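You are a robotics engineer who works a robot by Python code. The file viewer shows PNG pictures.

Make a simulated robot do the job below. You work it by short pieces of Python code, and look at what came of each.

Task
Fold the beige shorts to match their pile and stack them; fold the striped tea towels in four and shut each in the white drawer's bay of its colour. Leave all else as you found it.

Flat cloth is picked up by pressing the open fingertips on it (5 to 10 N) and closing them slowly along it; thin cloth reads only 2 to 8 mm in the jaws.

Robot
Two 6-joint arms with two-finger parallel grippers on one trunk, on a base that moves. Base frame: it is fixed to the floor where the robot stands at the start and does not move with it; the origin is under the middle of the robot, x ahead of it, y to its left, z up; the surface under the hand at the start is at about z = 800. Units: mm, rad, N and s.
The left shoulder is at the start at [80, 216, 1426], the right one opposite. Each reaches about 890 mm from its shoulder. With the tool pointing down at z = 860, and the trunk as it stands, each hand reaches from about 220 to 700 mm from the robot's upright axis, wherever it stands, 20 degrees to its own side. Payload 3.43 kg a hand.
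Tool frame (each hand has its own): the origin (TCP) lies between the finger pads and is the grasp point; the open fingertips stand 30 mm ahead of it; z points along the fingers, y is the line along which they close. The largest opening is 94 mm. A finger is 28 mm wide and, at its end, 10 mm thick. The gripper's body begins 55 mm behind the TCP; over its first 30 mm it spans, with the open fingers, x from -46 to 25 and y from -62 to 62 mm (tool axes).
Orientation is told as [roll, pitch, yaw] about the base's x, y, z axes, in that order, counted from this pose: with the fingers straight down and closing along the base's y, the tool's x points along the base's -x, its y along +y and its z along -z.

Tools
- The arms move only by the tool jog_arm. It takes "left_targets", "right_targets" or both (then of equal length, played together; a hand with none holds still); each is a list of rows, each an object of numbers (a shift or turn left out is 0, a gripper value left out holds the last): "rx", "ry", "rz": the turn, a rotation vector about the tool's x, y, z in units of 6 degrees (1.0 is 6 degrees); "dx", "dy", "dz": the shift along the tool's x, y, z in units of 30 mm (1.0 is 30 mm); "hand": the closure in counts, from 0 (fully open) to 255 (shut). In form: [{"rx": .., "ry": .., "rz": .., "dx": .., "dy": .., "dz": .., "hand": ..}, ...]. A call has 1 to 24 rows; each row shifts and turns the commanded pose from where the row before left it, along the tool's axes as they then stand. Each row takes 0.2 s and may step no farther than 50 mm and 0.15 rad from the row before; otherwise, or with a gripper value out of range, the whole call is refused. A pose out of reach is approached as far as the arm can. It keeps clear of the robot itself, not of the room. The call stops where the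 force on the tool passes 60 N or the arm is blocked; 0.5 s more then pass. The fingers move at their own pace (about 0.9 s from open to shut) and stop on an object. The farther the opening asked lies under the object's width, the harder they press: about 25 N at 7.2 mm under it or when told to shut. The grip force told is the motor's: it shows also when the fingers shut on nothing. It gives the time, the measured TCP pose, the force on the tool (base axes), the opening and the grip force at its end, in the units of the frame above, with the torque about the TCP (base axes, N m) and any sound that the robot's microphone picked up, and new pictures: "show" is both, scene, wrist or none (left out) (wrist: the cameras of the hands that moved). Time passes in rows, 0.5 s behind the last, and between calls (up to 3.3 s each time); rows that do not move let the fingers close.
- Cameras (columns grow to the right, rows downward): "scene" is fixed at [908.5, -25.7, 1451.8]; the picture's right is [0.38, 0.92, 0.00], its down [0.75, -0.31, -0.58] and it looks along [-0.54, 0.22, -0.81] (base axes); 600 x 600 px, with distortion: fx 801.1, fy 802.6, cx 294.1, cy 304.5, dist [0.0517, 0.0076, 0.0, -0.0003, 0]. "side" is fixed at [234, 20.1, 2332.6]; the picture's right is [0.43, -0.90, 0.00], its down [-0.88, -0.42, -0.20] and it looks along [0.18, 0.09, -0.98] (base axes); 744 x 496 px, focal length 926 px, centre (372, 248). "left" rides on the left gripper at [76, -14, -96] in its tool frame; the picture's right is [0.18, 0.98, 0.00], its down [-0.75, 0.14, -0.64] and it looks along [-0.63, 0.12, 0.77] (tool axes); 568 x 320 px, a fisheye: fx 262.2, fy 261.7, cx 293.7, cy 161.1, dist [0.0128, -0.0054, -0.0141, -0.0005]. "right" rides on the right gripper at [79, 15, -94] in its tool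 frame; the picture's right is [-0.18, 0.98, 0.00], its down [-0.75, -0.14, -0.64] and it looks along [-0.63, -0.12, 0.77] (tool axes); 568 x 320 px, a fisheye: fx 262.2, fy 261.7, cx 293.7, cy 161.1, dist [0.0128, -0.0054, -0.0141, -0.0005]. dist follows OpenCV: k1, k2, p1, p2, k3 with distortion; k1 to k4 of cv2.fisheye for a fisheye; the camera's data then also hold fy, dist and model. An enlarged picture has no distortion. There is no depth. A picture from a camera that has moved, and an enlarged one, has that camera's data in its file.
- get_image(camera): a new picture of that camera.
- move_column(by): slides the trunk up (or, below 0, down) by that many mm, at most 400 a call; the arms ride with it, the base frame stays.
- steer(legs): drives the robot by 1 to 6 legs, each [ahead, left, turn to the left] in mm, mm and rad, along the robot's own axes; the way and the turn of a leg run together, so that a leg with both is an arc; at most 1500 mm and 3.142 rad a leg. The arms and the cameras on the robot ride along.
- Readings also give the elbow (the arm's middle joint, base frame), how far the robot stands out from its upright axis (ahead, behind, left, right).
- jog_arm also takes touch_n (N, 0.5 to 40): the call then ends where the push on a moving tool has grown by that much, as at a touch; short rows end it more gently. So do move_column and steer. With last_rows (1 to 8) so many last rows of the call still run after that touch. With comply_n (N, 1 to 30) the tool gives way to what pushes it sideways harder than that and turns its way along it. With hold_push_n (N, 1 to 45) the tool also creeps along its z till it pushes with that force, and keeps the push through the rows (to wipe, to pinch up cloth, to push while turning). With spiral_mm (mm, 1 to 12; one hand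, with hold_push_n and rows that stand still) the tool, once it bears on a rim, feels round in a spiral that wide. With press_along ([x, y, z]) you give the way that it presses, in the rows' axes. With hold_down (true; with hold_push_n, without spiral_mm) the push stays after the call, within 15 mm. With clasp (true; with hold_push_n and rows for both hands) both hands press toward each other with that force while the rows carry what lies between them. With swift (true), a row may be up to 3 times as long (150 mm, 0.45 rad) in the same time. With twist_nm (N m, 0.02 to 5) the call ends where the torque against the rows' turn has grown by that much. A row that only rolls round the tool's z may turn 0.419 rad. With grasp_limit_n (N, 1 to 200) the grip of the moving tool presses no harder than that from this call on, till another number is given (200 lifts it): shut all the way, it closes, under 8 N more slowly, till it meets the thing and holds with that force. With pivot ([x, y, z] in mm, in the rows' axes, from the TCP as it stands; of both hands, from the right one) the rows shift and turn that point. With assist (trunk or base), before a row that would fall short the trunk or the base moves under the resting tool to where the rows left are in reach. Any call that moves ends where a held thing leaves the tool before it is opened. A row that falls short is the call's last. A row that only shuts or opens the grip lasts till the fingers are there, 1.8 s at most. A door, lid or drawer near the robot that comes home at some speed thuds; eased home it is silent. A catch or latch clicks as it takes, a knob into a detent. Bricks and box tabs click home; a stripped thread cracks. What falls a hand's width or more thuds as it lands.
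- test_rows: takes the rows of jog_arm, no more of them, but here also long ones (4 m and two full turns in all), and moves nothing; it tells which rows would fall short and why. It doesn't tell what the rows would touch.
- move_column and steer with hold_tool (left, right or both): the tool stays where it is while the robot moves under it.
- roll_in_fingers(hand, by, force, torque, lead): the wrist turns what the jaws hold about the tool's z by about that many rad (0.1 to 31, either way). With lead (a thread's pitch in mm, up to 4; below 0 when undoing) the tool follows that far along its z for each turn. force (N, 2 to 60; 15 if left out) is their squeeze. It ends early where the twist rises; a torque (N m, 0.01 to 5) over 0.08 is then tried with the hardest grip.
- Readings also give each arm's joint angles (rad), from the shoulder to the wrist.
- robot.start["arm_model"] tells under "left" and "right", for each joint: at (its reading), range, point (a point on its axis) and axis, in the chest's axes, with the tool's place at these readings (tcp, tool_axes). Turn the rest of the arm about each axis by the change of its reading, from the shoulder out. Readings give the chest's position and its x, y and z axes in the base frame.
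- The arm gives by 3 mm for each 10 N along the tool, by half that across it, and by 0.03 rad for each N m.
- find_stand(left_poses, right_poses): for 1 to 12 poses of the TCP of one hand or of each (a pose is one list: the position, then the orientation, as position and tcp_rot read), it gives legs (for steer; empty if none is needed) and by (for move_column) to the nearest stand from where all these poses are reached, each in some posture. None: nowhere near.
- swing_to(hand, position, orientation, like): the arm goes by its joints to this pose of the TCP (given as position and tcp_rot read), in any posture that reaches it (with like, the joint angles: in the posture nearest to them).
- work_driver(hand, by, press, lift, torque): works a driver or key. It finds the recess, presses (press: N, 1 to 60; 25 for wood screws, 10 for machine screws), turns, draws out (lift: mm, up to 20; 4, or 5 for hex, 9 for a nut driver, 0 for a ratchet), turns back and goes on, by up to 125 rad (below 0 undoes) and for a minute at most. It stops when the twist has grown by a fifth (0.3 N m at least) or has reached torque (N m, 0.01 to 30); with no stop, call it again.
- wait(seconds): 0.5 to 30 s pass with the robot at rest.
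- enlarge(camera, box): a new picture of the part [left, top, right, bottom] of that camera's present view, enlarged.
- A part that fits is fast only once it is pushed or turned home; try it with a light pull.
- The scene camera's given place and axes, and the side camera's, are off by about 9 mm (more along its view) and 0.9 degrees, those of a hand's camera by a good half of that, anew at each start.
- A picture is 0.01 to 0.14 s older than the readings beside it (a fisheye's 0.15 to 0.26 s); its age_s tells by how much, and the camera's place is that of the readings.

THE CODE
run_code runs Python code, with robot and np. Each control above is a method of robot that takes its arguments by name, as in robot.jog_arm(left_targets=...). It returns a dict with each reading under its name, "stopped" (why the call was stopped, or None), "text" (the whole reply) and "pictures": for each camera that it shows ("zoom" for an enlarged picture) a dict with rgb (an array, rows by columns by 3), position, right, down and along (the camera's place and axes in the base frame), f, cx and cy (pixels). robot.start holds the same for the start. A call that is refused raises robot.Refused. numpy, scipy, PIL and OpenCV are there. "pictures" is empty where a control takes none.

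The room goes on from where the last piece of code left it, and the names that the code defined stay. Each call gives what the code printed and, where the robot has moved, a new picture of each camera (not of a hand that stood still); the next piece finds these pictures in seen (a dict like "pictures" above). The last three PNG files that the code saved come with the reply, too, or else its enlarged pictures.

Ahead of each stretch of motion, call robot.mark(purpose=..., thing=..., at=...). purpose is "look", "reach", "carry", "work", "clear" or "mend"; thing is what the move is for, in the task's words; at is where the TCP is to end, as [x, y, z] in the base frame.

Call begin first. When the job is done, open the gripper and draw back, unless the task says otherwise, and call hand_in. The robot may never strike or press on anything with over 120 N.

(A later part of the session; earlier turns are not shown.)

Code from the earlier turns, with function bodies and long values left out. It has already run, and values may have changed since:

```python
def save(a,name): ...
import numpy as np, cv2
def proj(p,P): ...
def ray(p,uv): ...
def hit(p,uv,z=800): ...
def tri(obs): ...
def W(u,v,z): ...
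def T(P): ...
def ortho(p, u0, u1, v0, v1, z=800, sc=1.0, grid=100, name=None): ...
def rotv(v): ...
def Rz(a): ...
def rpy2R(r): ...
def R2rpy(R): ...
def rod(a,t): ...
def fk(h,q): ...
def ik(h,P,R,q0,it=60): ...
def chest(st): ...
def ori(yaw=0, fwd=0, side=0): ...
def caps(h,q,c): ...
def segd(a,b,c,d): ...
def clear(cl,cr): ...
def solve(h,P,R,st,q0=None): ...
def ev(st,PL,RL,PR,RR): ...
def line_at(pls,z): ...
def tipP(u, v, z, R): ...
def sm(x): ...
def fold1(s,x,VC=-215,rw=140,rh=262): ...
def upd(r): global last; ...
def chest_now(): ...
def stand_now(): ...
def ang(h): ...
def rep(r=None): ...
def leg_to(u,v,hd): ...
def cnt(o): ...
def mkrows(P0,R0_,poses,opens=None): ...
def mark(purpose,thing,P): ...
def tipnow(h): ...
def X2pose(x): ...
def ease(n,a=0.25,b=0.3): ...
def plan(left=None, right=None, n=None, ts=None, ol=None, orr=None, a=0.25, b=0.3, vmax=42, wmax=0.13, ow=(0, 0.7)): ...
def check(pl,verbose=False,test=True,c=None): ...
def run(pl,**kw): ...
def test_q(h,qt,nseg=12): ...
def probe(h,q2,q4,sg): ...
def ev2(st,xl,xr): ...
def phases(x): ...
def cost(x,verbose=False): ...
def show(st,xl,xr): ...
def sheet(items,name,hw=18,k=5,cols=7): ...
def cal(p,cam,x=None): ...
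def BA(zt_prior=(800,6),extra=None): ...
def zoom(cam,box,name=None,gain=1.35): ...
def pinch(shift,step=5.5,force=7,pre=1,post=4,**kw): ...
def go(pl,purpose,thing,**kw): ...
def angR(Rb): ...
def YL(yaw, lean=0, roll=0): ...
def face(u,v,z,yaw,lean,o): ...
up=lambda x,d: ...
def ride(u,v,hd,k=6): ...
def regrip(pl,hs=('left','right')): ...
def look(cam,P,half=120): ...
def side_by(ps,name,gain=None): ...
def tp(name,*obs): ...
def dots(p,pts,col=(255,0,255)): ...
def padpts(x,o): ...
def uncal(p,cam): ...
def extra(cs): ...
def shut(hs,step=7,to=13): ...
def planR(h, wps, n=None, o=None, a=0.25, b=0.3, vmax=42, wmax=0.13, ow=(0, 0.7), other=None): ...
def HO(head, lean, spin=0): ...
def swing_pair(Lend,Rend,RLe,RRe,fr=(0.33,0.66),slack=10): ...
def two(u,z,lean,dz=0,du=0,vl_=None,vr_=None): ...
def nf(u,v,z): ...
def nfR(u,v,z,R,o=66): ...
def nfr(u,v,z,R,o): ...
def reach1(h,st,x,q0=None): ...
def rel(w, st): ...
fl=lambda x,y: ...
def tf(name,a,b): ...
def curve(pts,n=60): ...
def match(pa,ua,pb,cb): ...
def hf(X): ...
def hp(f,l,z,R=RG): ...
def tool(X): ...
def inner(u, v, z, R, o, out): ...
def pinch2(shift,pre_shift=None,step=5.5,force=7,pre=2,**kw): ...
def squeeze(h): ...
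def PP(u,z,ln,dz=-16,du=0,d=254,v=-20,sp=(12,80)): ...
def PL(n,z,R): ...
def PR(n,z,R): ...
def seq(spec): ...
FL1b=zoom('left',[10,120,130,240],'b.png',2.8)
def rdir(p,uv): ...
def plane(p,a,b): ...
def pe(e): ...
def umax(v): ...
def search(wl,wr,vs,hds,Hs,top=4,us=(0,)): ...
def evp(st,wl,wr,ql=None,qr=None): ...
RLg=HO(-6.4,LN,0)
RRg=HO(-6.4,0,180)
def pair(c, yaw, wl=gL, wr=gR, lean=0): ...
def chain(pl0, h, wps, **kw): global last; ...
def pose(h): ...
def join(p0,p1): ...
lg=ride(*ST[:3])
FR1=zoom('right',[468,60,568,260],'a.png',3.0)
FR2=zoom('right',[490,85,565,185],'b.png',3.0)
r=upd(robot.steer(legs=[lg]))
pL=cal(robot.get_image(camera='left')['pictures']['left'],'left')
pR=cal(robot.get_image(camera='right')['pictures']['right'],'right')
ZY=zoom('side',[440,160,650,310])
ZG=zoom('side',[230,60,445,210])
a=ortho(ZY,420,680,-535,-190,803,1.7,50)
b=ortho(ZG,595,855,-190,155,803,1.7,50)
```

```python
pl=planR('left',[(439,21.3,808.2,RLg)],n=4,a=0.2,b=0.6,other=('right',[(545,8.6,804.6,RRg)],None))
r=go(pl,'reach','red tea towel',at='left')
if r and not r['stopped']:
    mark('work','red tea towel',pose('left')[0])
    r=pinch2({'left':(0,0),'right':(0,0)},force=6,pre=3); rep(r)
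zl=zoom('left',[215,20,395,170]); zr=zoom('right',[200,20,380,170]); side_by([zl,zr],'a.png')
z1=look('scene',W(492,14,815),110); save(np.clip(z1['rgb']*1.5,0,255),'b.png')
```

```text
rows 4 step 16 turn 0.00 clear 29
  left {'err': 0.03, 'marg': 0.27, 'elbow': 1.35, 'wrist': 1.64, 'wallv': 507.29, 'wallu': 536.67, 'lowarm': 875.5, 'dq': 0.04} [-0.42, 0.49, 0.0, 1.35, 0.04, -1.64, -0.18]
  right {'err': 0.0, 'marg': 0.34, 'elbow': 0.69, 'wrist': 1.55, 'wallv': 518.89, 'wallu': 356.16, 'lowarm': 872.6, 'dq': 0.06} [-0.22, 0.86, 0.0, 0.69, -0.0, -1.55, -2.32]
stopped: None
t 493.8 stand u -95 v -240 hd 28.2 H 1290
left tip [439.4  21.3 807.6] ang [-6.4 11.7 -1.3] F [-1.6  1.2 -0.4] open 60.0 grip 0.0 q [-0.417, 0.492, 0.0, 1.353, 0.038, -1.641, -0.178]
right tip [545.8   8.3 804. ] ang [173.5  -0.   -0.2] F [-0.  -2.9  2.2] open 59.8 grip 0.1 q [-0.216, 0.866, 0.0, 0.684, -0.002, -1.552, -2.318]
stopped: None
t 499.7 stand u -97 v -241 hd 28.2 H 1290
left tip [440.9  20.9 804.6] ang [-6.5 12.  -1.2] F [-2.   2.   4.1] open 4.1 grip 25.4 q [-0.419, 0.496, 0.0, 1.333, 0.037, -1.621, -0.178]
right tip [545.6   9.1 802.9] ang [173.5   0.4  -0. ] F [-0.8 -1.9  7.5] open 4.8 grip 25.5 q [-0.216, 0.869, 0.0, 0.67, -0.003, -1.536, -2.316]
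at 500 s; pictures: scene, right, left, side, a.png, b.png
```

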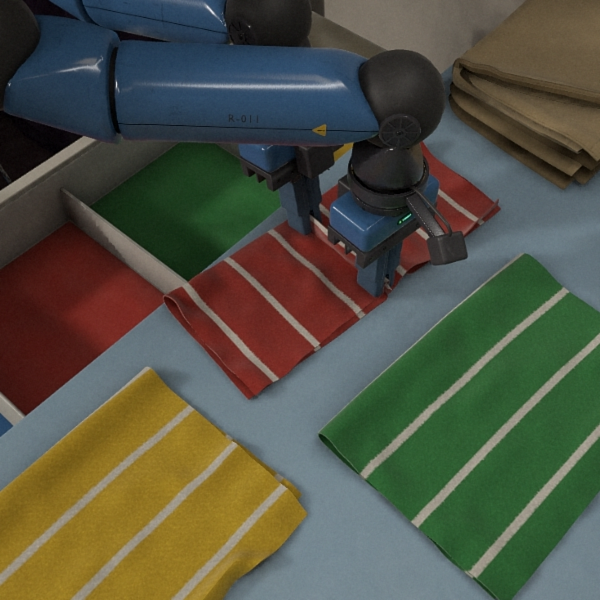

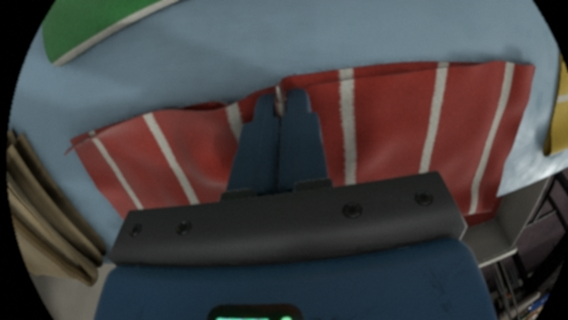

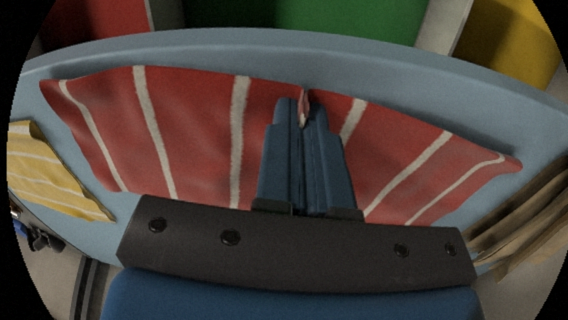

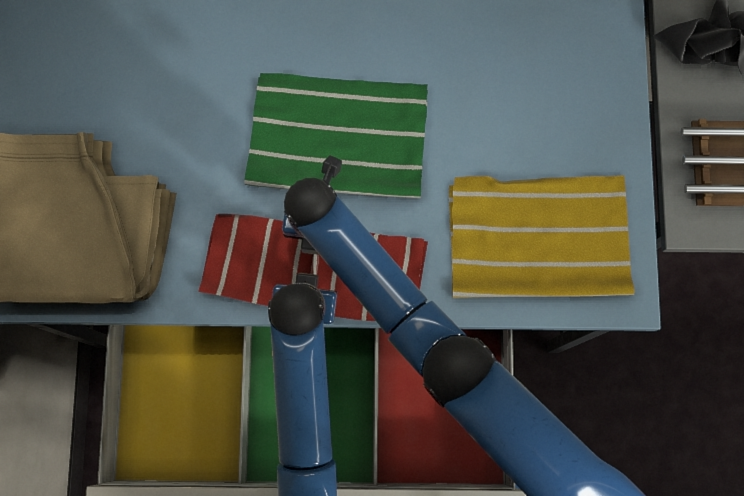

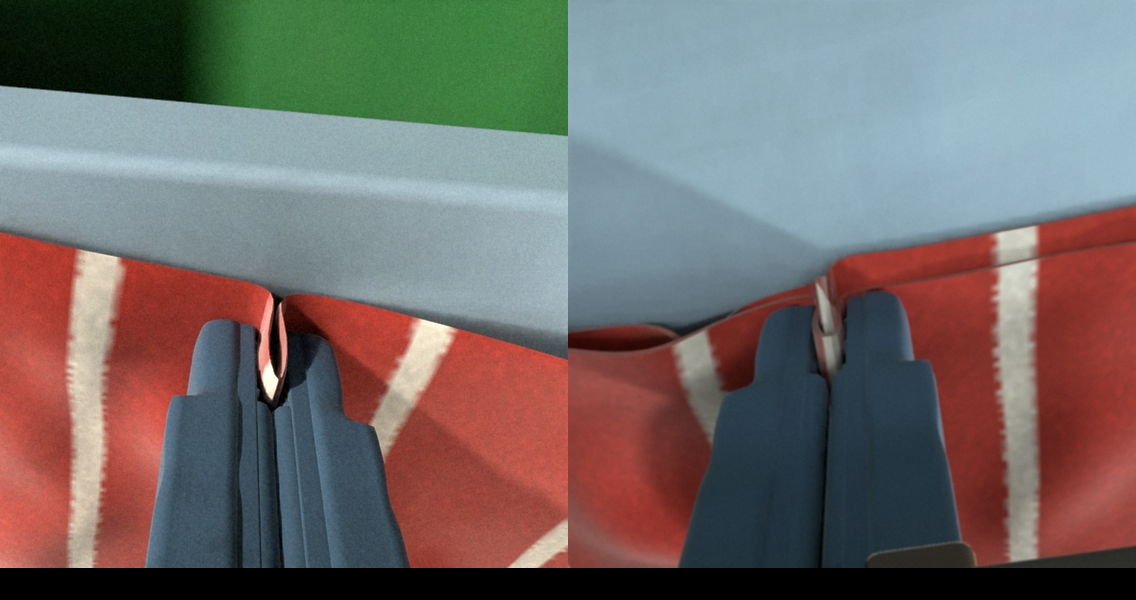

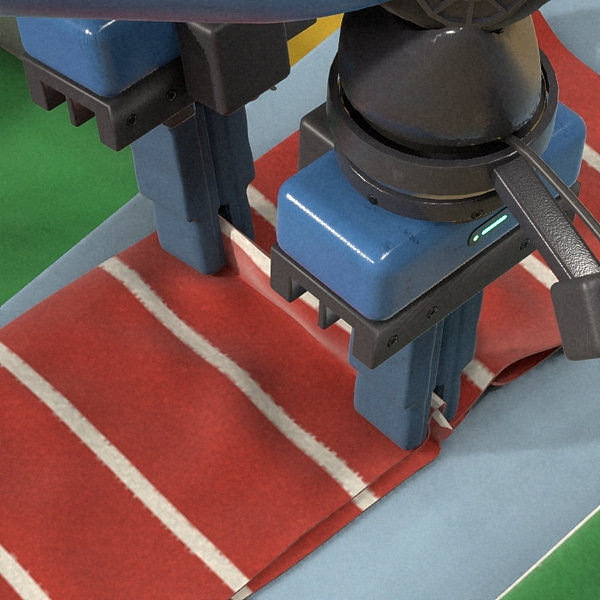

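```python
GL=(*tipnow('left')[:3],pose('left')[1]); GR=(*tipnow('right')[:3],pose('right')[1])
mark('work','red tea towel',pose('left')[0]+[0,0,208])
r=upd(robot.move_column(by=208)); rep(r)
z1=look('scene',W(492,14,910),170); save(np.clip(z1['rgb']*1.5,0,255),'b.png')
zl=zoom('left',[200,0,400,200]); zr=zoom('right',[190,0,390,200]); side_by([zl,zr],'a.png')
```

```text
stopped: None
t 502.8 stand u -94 v -240 hd 28.2 H 1498
left tip [ 440.7   21.1 1008.1] ang [-6.5 11.8 -1.3] F [ 0.6  0.4 -1.4] open 4.1 grip 25.1 q [-0.419, 0.49, 0.0, 1.33, 0.038, -1.616, -0.18]
right tip [ 545.5    7.9 1005.8] ang [173.5   0.1  -0.1] F [-1.4 -0.6 -0.7] open 4.6 grip 24.9 q [-0.216, 0.866, 0.0, 0.665, -0.002, -1.531, -2.32]
at 504 s; pictures: scene, right, left, side, b.png, a.png
```

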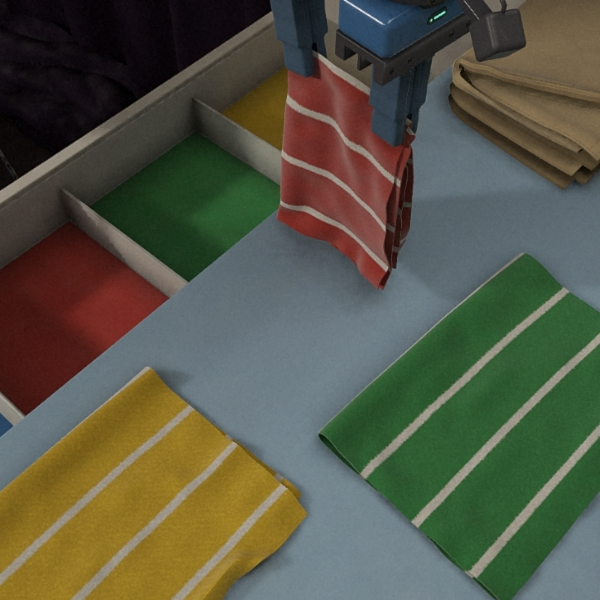

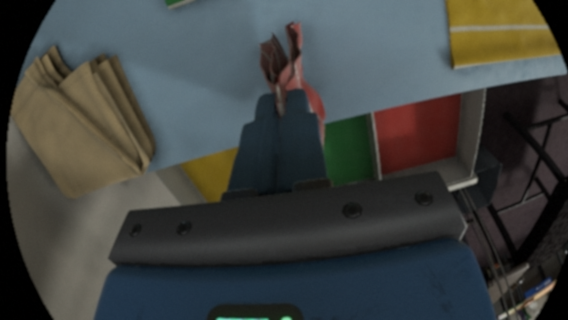

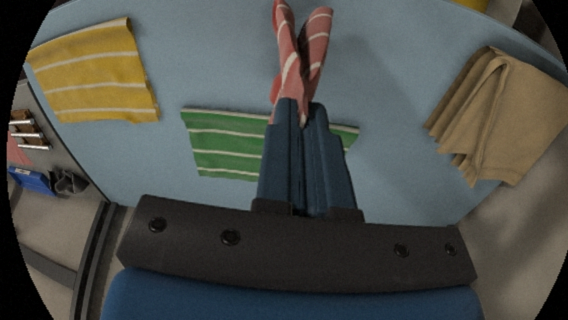

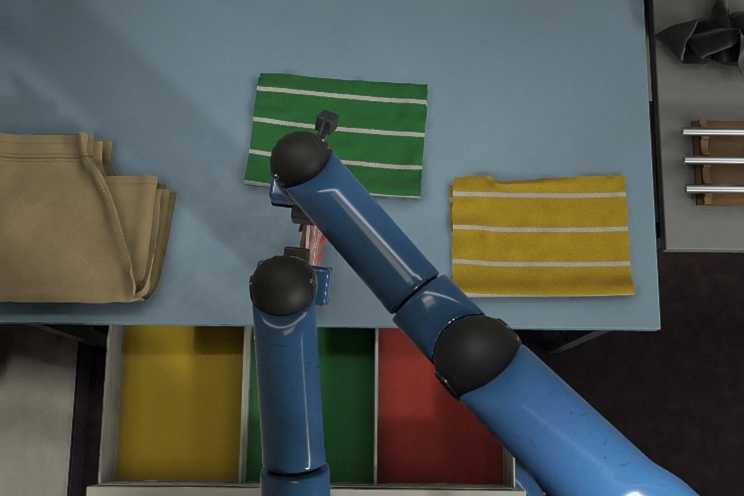

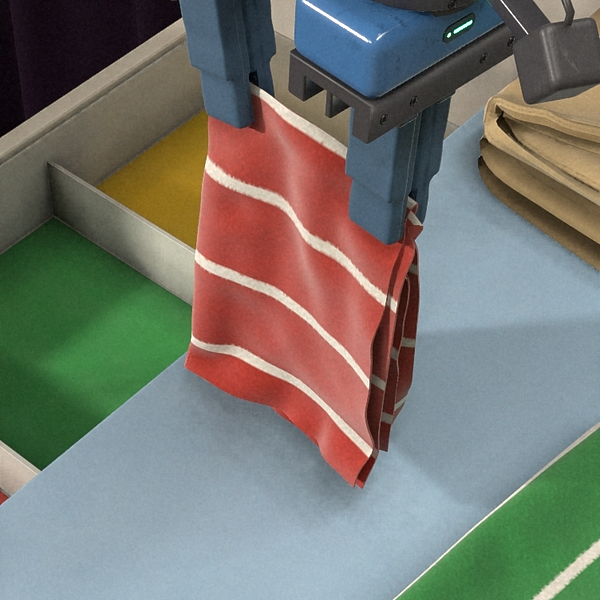

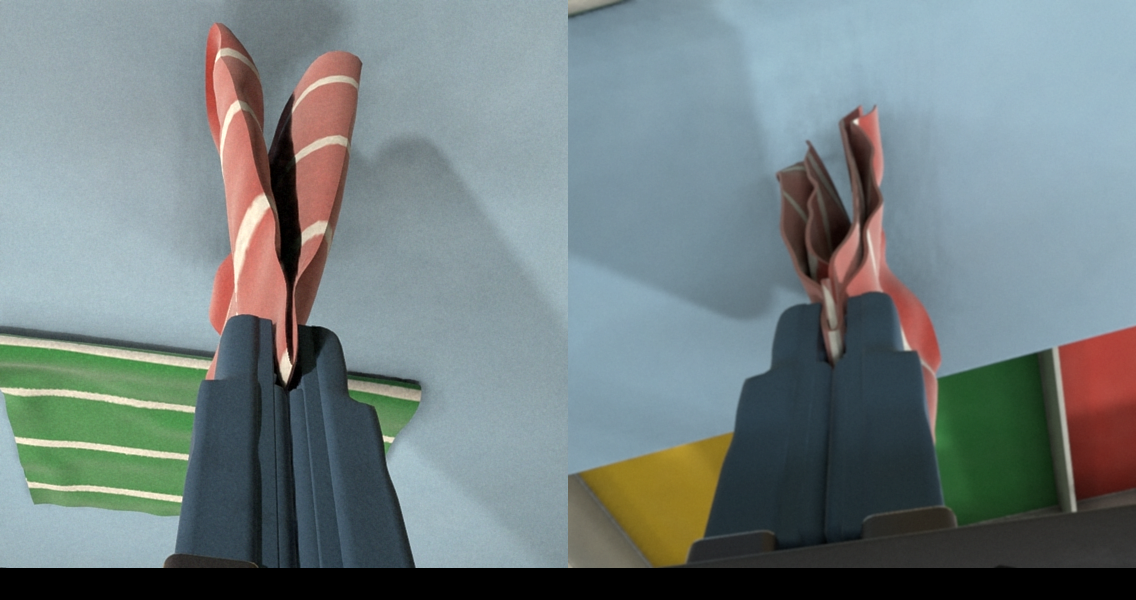

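```python
print(zl['cx'],zl['rgb'].shape)
tp('right flap far corner',(z1,(362,487)),(zr,(875-568,106)))
tp('right flap far corner b',(z1,(352,485)),(zr,(861-568,106)))
tp('left flap far corner',(z1,(388,450)),(zr,(808-568,142)))
tp('left flap far corner b',(z1,(402,408)),(zr,(779-568,175)))
tp('right flap near corner',(z1,(186,368)),(zl,(220,23)))
for z in (820,830,840): print(z,T(hit(zl,(350,53),z)),T(hit(zl,(220,23),z)))
```

```text
263.5 (568, 568, 3)
right flap far corner [562.7  -6.8 816.7] [1.2, 1.2]
right flap far corner b [558.5  -2.2 807.5] [6.2, 6.2]
left flap far corner [556.6  27.9 813. ] [1.8, 1.8]
left flap far corner b [552.4  42.3 836.4] [1.3, 1.3]
right flap near corner [424.9  -8.3 820.9] [1.5, 1.5]
820 [432.4  47.1 820. ] [426.2  -7.3 820. ]
830 [429.3  46.1 830. ] [423.3  -6.5 830. ]
840 [426.2  45.  840. ] [420.4  -5.7 840. ]
at 504 s; pictures: none, as the robot has not moved
```

```python
GL=(*tipnow('left')[:3],pose('left')[1]); GR=(*tipnow('right')[:3],pose('right')[1])
d=np.array(GL[:2])-np.array(GR[:2]); a0=np.degrees(np.arctan2(d[1],d[0])); YW=90-a0; print(a0,YW,np.linalg.norm(d))
def pairplan(ws,**kw):
    ps=[pair(w[:3],w[3],GL,GR,w[4] if len(w)>4 else 0) for w in ws]
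    return planR('left',[p[0] for p in ps],other=('right',[p[1] for p in ps],kw.pop('o2',None)),**kw)
pl=pairplan([(445,-12,1011,YW*0.2),(400,-55,1011,YW*0.42),(365,-105,1009,YW*0.65),(346,-160,1000,YW*0.87),(343,-200,965,YW),(354,-202,922,YW),(384,-202,880,YW)],vmax=27,a=0.2,b=0.25)
print([round(np.linalg.norm((a[0]+30*a[1][:,2])-(b[0]+30*b[1][:,2])),1) for a,b in zip(pl['poses']['left'],pl['poses']['right'])])
check(pl)
```

```text
172.84461673391343 -82.84461673391343 105.59685713436187
[np.float64(105.6), np.float64(105.6), np.float64(105.8), np.float64(105.9), np.float64(105.9), np.float64(105.5), np.float64(105.7), np.float64(106.2), np.float64(106.3), np.float64(105.3), np.float64(104.2), np.float64(103.6), np.float64(104.0), np.float64(105.4), np.float64(106.6), np.float64(106.4), np.float64(105.7), np.float64(105.6), np.float64(106.0), np.float64(106.2), np.float64(105.2), np.float64(105.5), np.float64(105.6), np.float64(105.6), np.float64(105.6), np.float64(105.6), np.float64(105.6)]
rows 27 step 26 turn 0.09 clear 30
  left {'err': 0.01, 'marg': 0.17, 'elbow': 0.89, 'wrist': 1.37, 'wallv': 507.61, 'wallu': 536.28, 'lowarm': 948.5, 'dq': 0.11} [-0.66, 0.51, 0.0, 0.89, 0.21, -1.37, -1.42]
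  right {'err': 0.01, 'marg': -0.0, 'elbow': 0.69, 'wrist': 1.54, 'wallv': 522.5, 'wallu': 358.26, 'lowarm': 946.75, 'dq': 0.12} [0.07, -0.05, 0.0, 1.68, -0.0, -1.62, -1.16]
at 504 s; pictures: none, as the robot has not moved
```

```python
pl=pairplan([(445,-12,1011,YW*0.2,1),(400,-55,1011,YW*0.42,5),(365,-105,1009,YW*0.65,8),(346,-160,1000,YW*0.87,8),(343,-200,965,YW,6),(354,-202,922,YW,2),(384,-202,880,YW,0)],n=24,a=0.2,b=0.25)
r=go(pl,'carry','red tea towel',at='right')
z1=look('scene',W(360,-202,790),170); save(np.clip(z1['rgb']*1.5,0,255),'b.png')
zl=zoom('left',[200,0,400,200]); zr=zoom('right',[190,0,390,200]); side_by([zl,zr],'a.png')
```

```text
rows 24 step 28 turn 0.10 clear 30
  left {'err': 0.01, 'marg': 0.27, 'elbow': 0.89, 'wrist': 1.37, 'wallv': 507.74, 'wallu': 536.72, 'lowarm': 948.5, 'dq': 0.15} [-0.66, 0.51, 0.0, 0.89, 0.21, -1.37, -1.42]
  right {'err': 0.03, 'marg': 0.13, 'elbow': 0.7, 'wrist': 1.55, 'wallv': 522.98, 'wallu': 358.95, 'lowarm': 946.76, 'dq': 0.14} [0.07, -0.05, 0.0, 1.68, -0.0, -1.62, -1.16]
stopped: None
t 509.6 stand u -95 v -241 hd 28.2 H 1498
left tip [ 383.7 -149.5  882.2] ang [-89.4   0.4 -12. ] F [-0.8  1.   0.5] open 3.8 grip 25.1 q [-0.663, 0.508, 0.0, 0.901, 0.209, -1.368, -1.426]
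right tip [ 384.3 -254.8  879.5] ang [90.8 -0.1 -0.3] F [ 0.9 -1.3  0.1] open 4.3 grip 25.0 q [0.068, -0.051, 0.0, 1.676, -0.005, -1.628, -1.161]
at 510 s; pictures: scene, right, left, side, b.png, a.png
```

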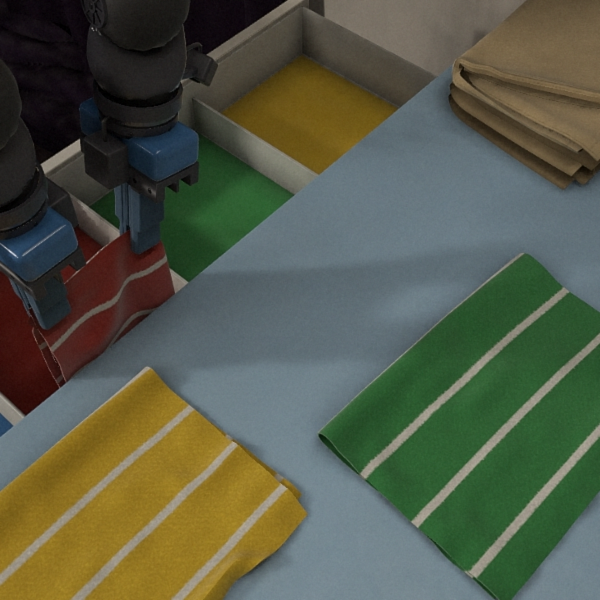

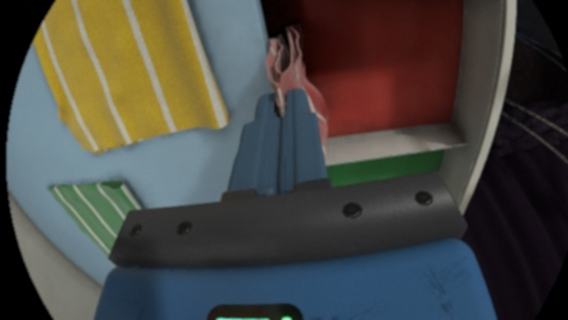

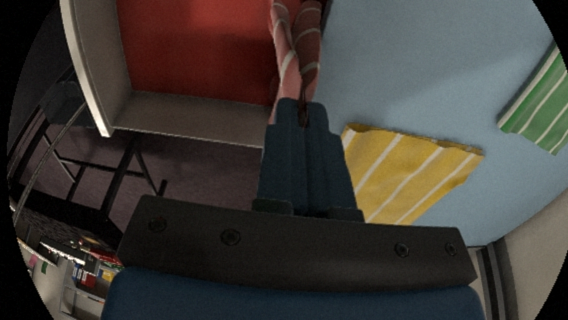

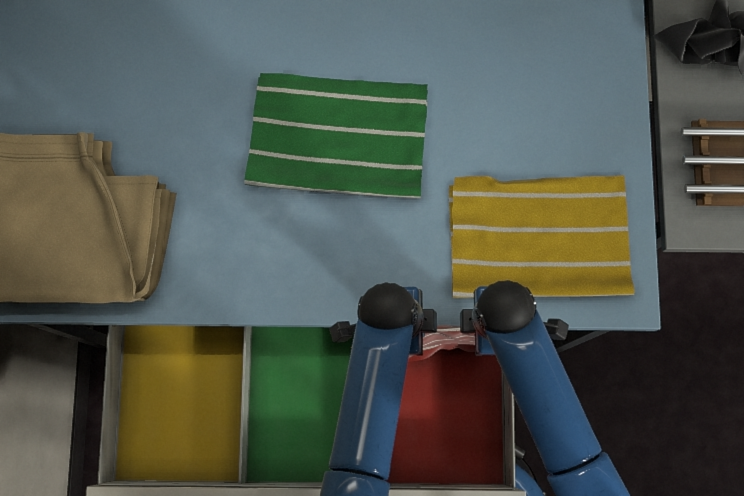

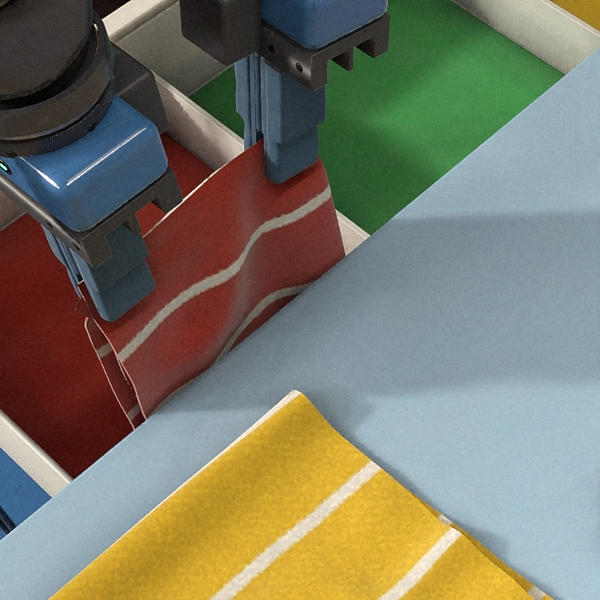

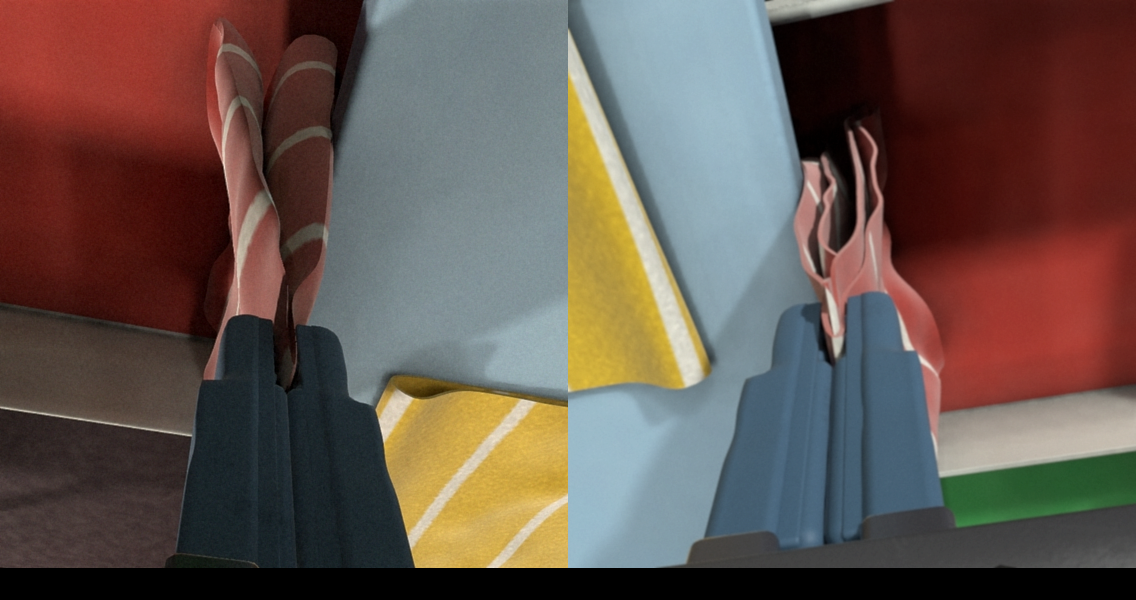

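```python
zs=zoom('side',[390,305,510,385],'a.png',1.6)
print(T(hit(zl,(220,20),692)),T(hit(zl,(310,35),692)),T(hit(zr,(300,110),690)))
```

```text
[ 354.1 -138.9  692. ] [ 391.2 -136.6  692. ] [ 376.  -271.9  690. ]
at 511 s; pictures: a.png
```

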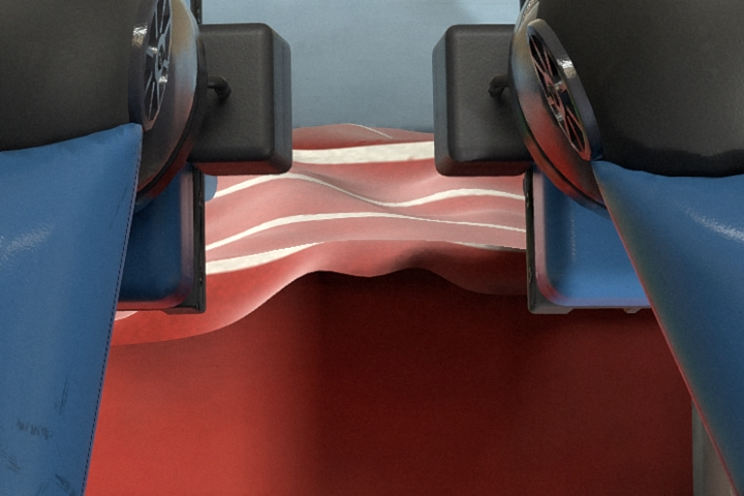

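```python
pl=pairplan([(396,-202,869,YW,0),(366,-202,863,YW,2),(332,-202,851,YW,5),(297,-202,824,YW,9),(252,-202,779,YW,10),(213,-202,731,YW,8),(196,-202,703,YW,5)],n=20,a=0.25,b=0.3)
print([T(P+30*R[:,2]).round(0).tolist() for P,R in pl['poses']['right']])
r=go(pl,'carry','red tea towel',at='right')
z1=look('scene',W(260,-202,690),170); save(np.clip(z1['rgb']*1.6,0,255),'b.png')
zl=zoom('left',[230,0,500,200]); zr=zoom('right',[80,0,350,200]); side_by([zl,zr],'a.png')
zs=zoom('side',[350,310,560,496],'c.png',1.6)
```

```text
[[388.0, -255.0, 877.0], [394.0, -255.0, 871.0], [394.0, -255.0, 866.0], [376.0, -255.0, 863.0], [357.0, -255.0, 859.0], [340.0, -255.0, 853.0], [325.0, -255.0, 846.0], [310.0, -255.0, 835.0], [297.0, -255.0, 823.0], [284.0, -255.0, 811.0], [271.0, -255.0, 798.0], [259.0, -255.0, 785.0], [247.0, -255.0, 772.0], [235.0, -255.0, 758.0], [224.0, -255.0, 744.0], [214.0, -255.0, 731.0], [206.0, -255.0, 719.0], [201.0, -255.0, 710.0], [197.0, -255.0, 704.0], [196.0, -255.0, 702.0]]
rows 20 step 20 turn 0.03 clear 32
  left {'err': 0.02, 'marg': 0.66, 'elbow': 0.73, 'wrist': 0.85, 'wallv': 565.85, 'wallu': 536.07, 'lowarm': 768.03, 'dq': 0.16} [-0.78, 0.1, 0.0, 0.88, 0.23, -0.85, -1.43]
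  right {'err': 0.04, 'marg': 0.39, 'elbow': 1.29, 'wrist': 0.94, 'wallv': 810.85, 'wallu': 535.47, 'lowarm': 766.44, 'dq': 0.07} [-0.46, -0.31, 0.0, 1.29, -0.09, -0.94, -0.58]
stopped: None
t 515.5 stand u -95 v -240 hd 28.2 H 1498
left tip [ 195.8 -149.   705.5] ang [-90.3   4.7 -12. ] F [-1.9  2.   0. ] open 3.8 grip 24.9 q [-0.775, 0.094, 0.0, 0.89, 0.236, -0.859, -1.429]
right tip [ 196.1 -253.7  702.3] ang [90.7  5.   0.1] F [ 0.2 -1.9  1. ] open 4.3 grip 24.7 q [-0.461, -0.311, 0.0, 1.299, -0.087, -0.939, -0.578]
at 515 s; pictures: scene, right, left, side, b.png, a.png, c.png
```

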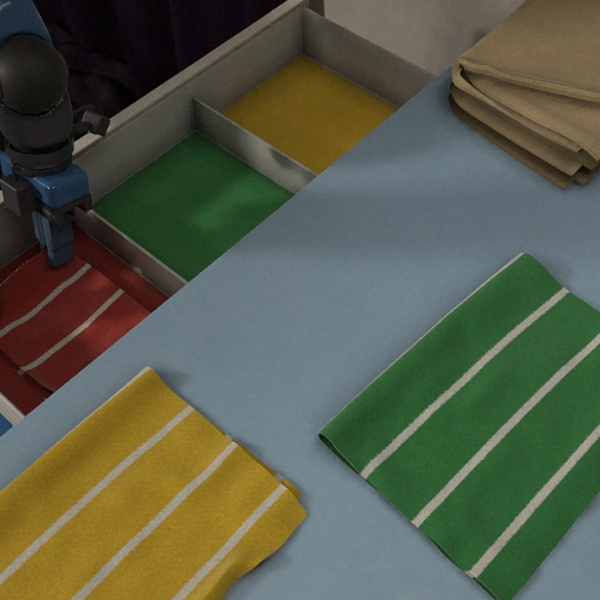

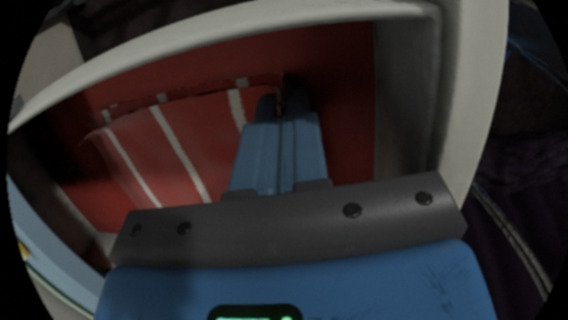

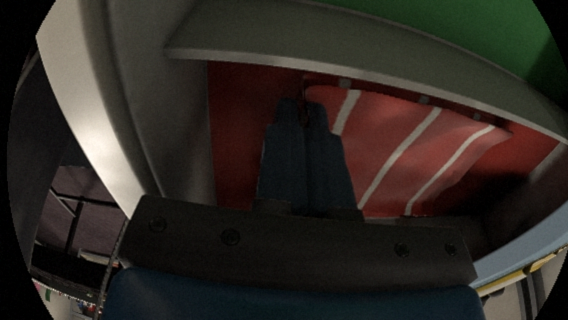

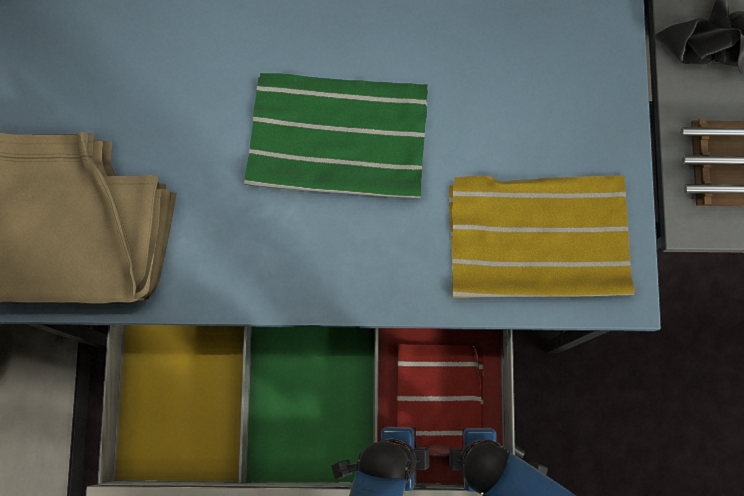

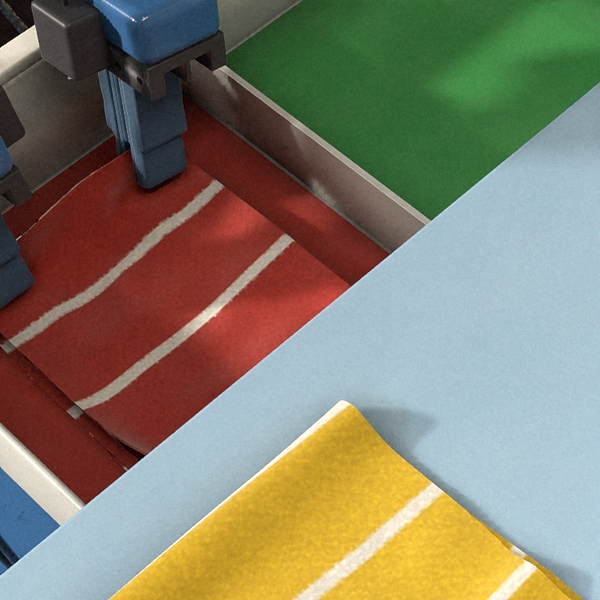

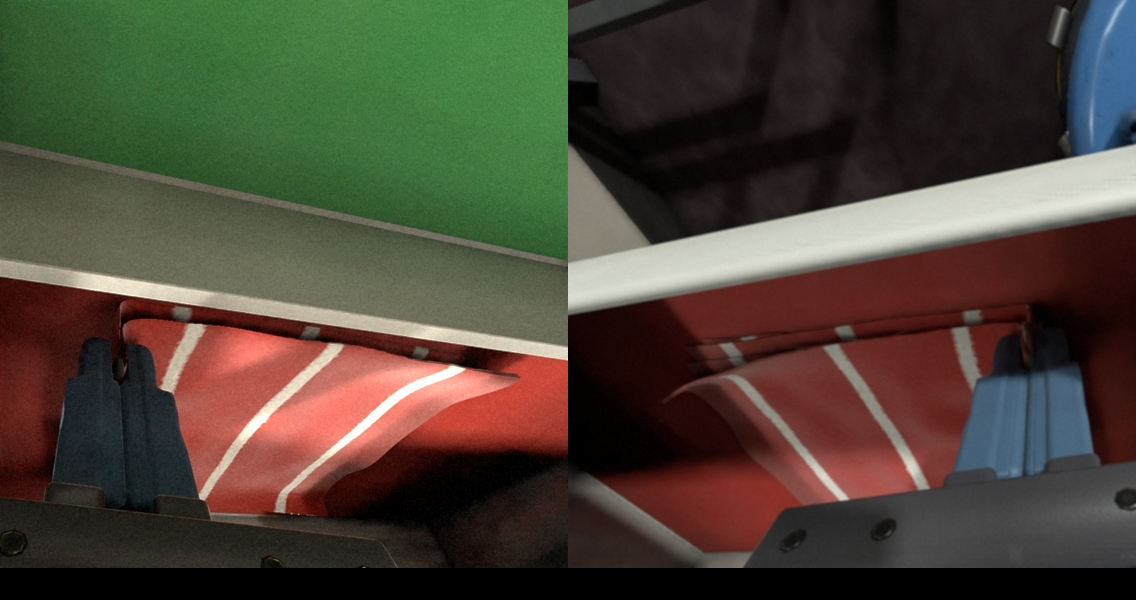

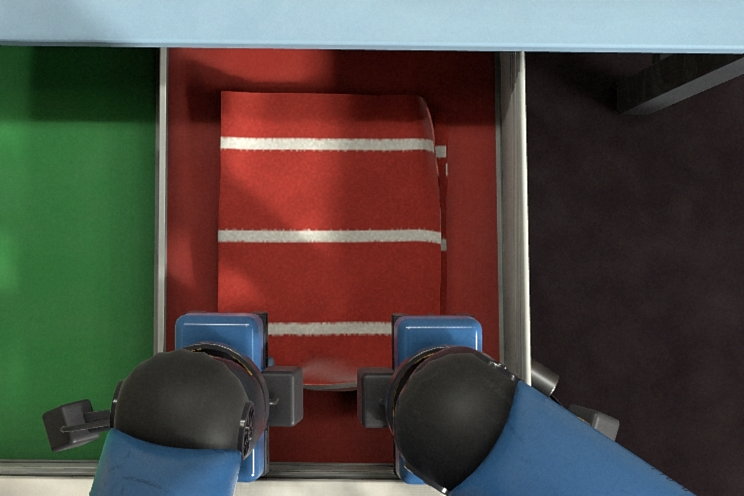

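```python
def pairseq(ws):
    L=[];R_=[]
    for w in ws:
        a,b=pair(w[:3],w[3],GL,GR,w[4]); L.append(a+(w[5],)); R_.append(b+(w[5],))
    return seq({'left':L,'right':R_})
pl=pairseq([(194,-202,701,YW,4,None),(193,-202,700,YW,3,22),(189,-202,700,YW,2,None),(183,-202,700,YW,1,None),(177,-202,700,YW,0,None),(173,-202,701,YW,0,None),(172,-202,708,YW,0,None),(173,-202,725,YW,1,None),(178,-202,752,YW,3,None),(186,-202,778,YW,5,None),(190,-202,790,YW,6,None)])
r=go(pl,'clear','red tea towel',at='right',touch_n=12) if False else go(pl,'clear','red tea towel',at='right')
z1=look('scene',W(240,-202,690),130); save(np.clip(z1['rgb']*1.7,0,255),'b.png')
zl=zoom('left',[210,0,430,200]); zr=zoom('right',[150,0,370,200]); side_by([zl,zr],'a.png')
zs=zoom('side',[350,310,560,496],'c.png',1.6)
```

```text
rows 11 step 27 turn 0.03 clear 32
  left {'err': 0.04, 'marg': 0.8, 'elbow': 0.84, 'wrist': 0.85, 'wallv': 565.57, 'wallu': 742.93, 'lowarm': 766.51, 'dq': 0.16} [-0.79, -0.08, 0.0, 1.41, 0.18, -1.16, -1.33]
  right {'err': 0.04, 'marg': 0.7, 'elbow': 1.28, 'wrist': 0.94, 'wallv': 811.2, 'wallu': 742.51, 'lowarm': 764.91, 'dq': 0.13} [-0.51, -0.46, 0.0, 1.71, -0.09, -1.2, -0.55]
stopped: None
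t 518.2 stand u -95 v -240 hd 28.2 H 1498
left tip [ 189.4 -149.1  791. ] ang [-90.2   6.3 -11.8] F [-0.9  2.2  0.9] open 21.8 grip 0.0 q [-0.789, -0.087, 0.0, 1.41, 0.18, -1.161, -1.325]
right tip [ 189.7 -255.1  788.9] ang [90.7  5.5 -0.1] F [-2.2 -2.3  0.1] open 22.3 grip 0.1 q [-0.501, -0.457, 0.0, 1.712, -0.087, -1.204, -0.56]
at 518 s; pictures: scene, right, left, side, b.png, a.png, c.png
```

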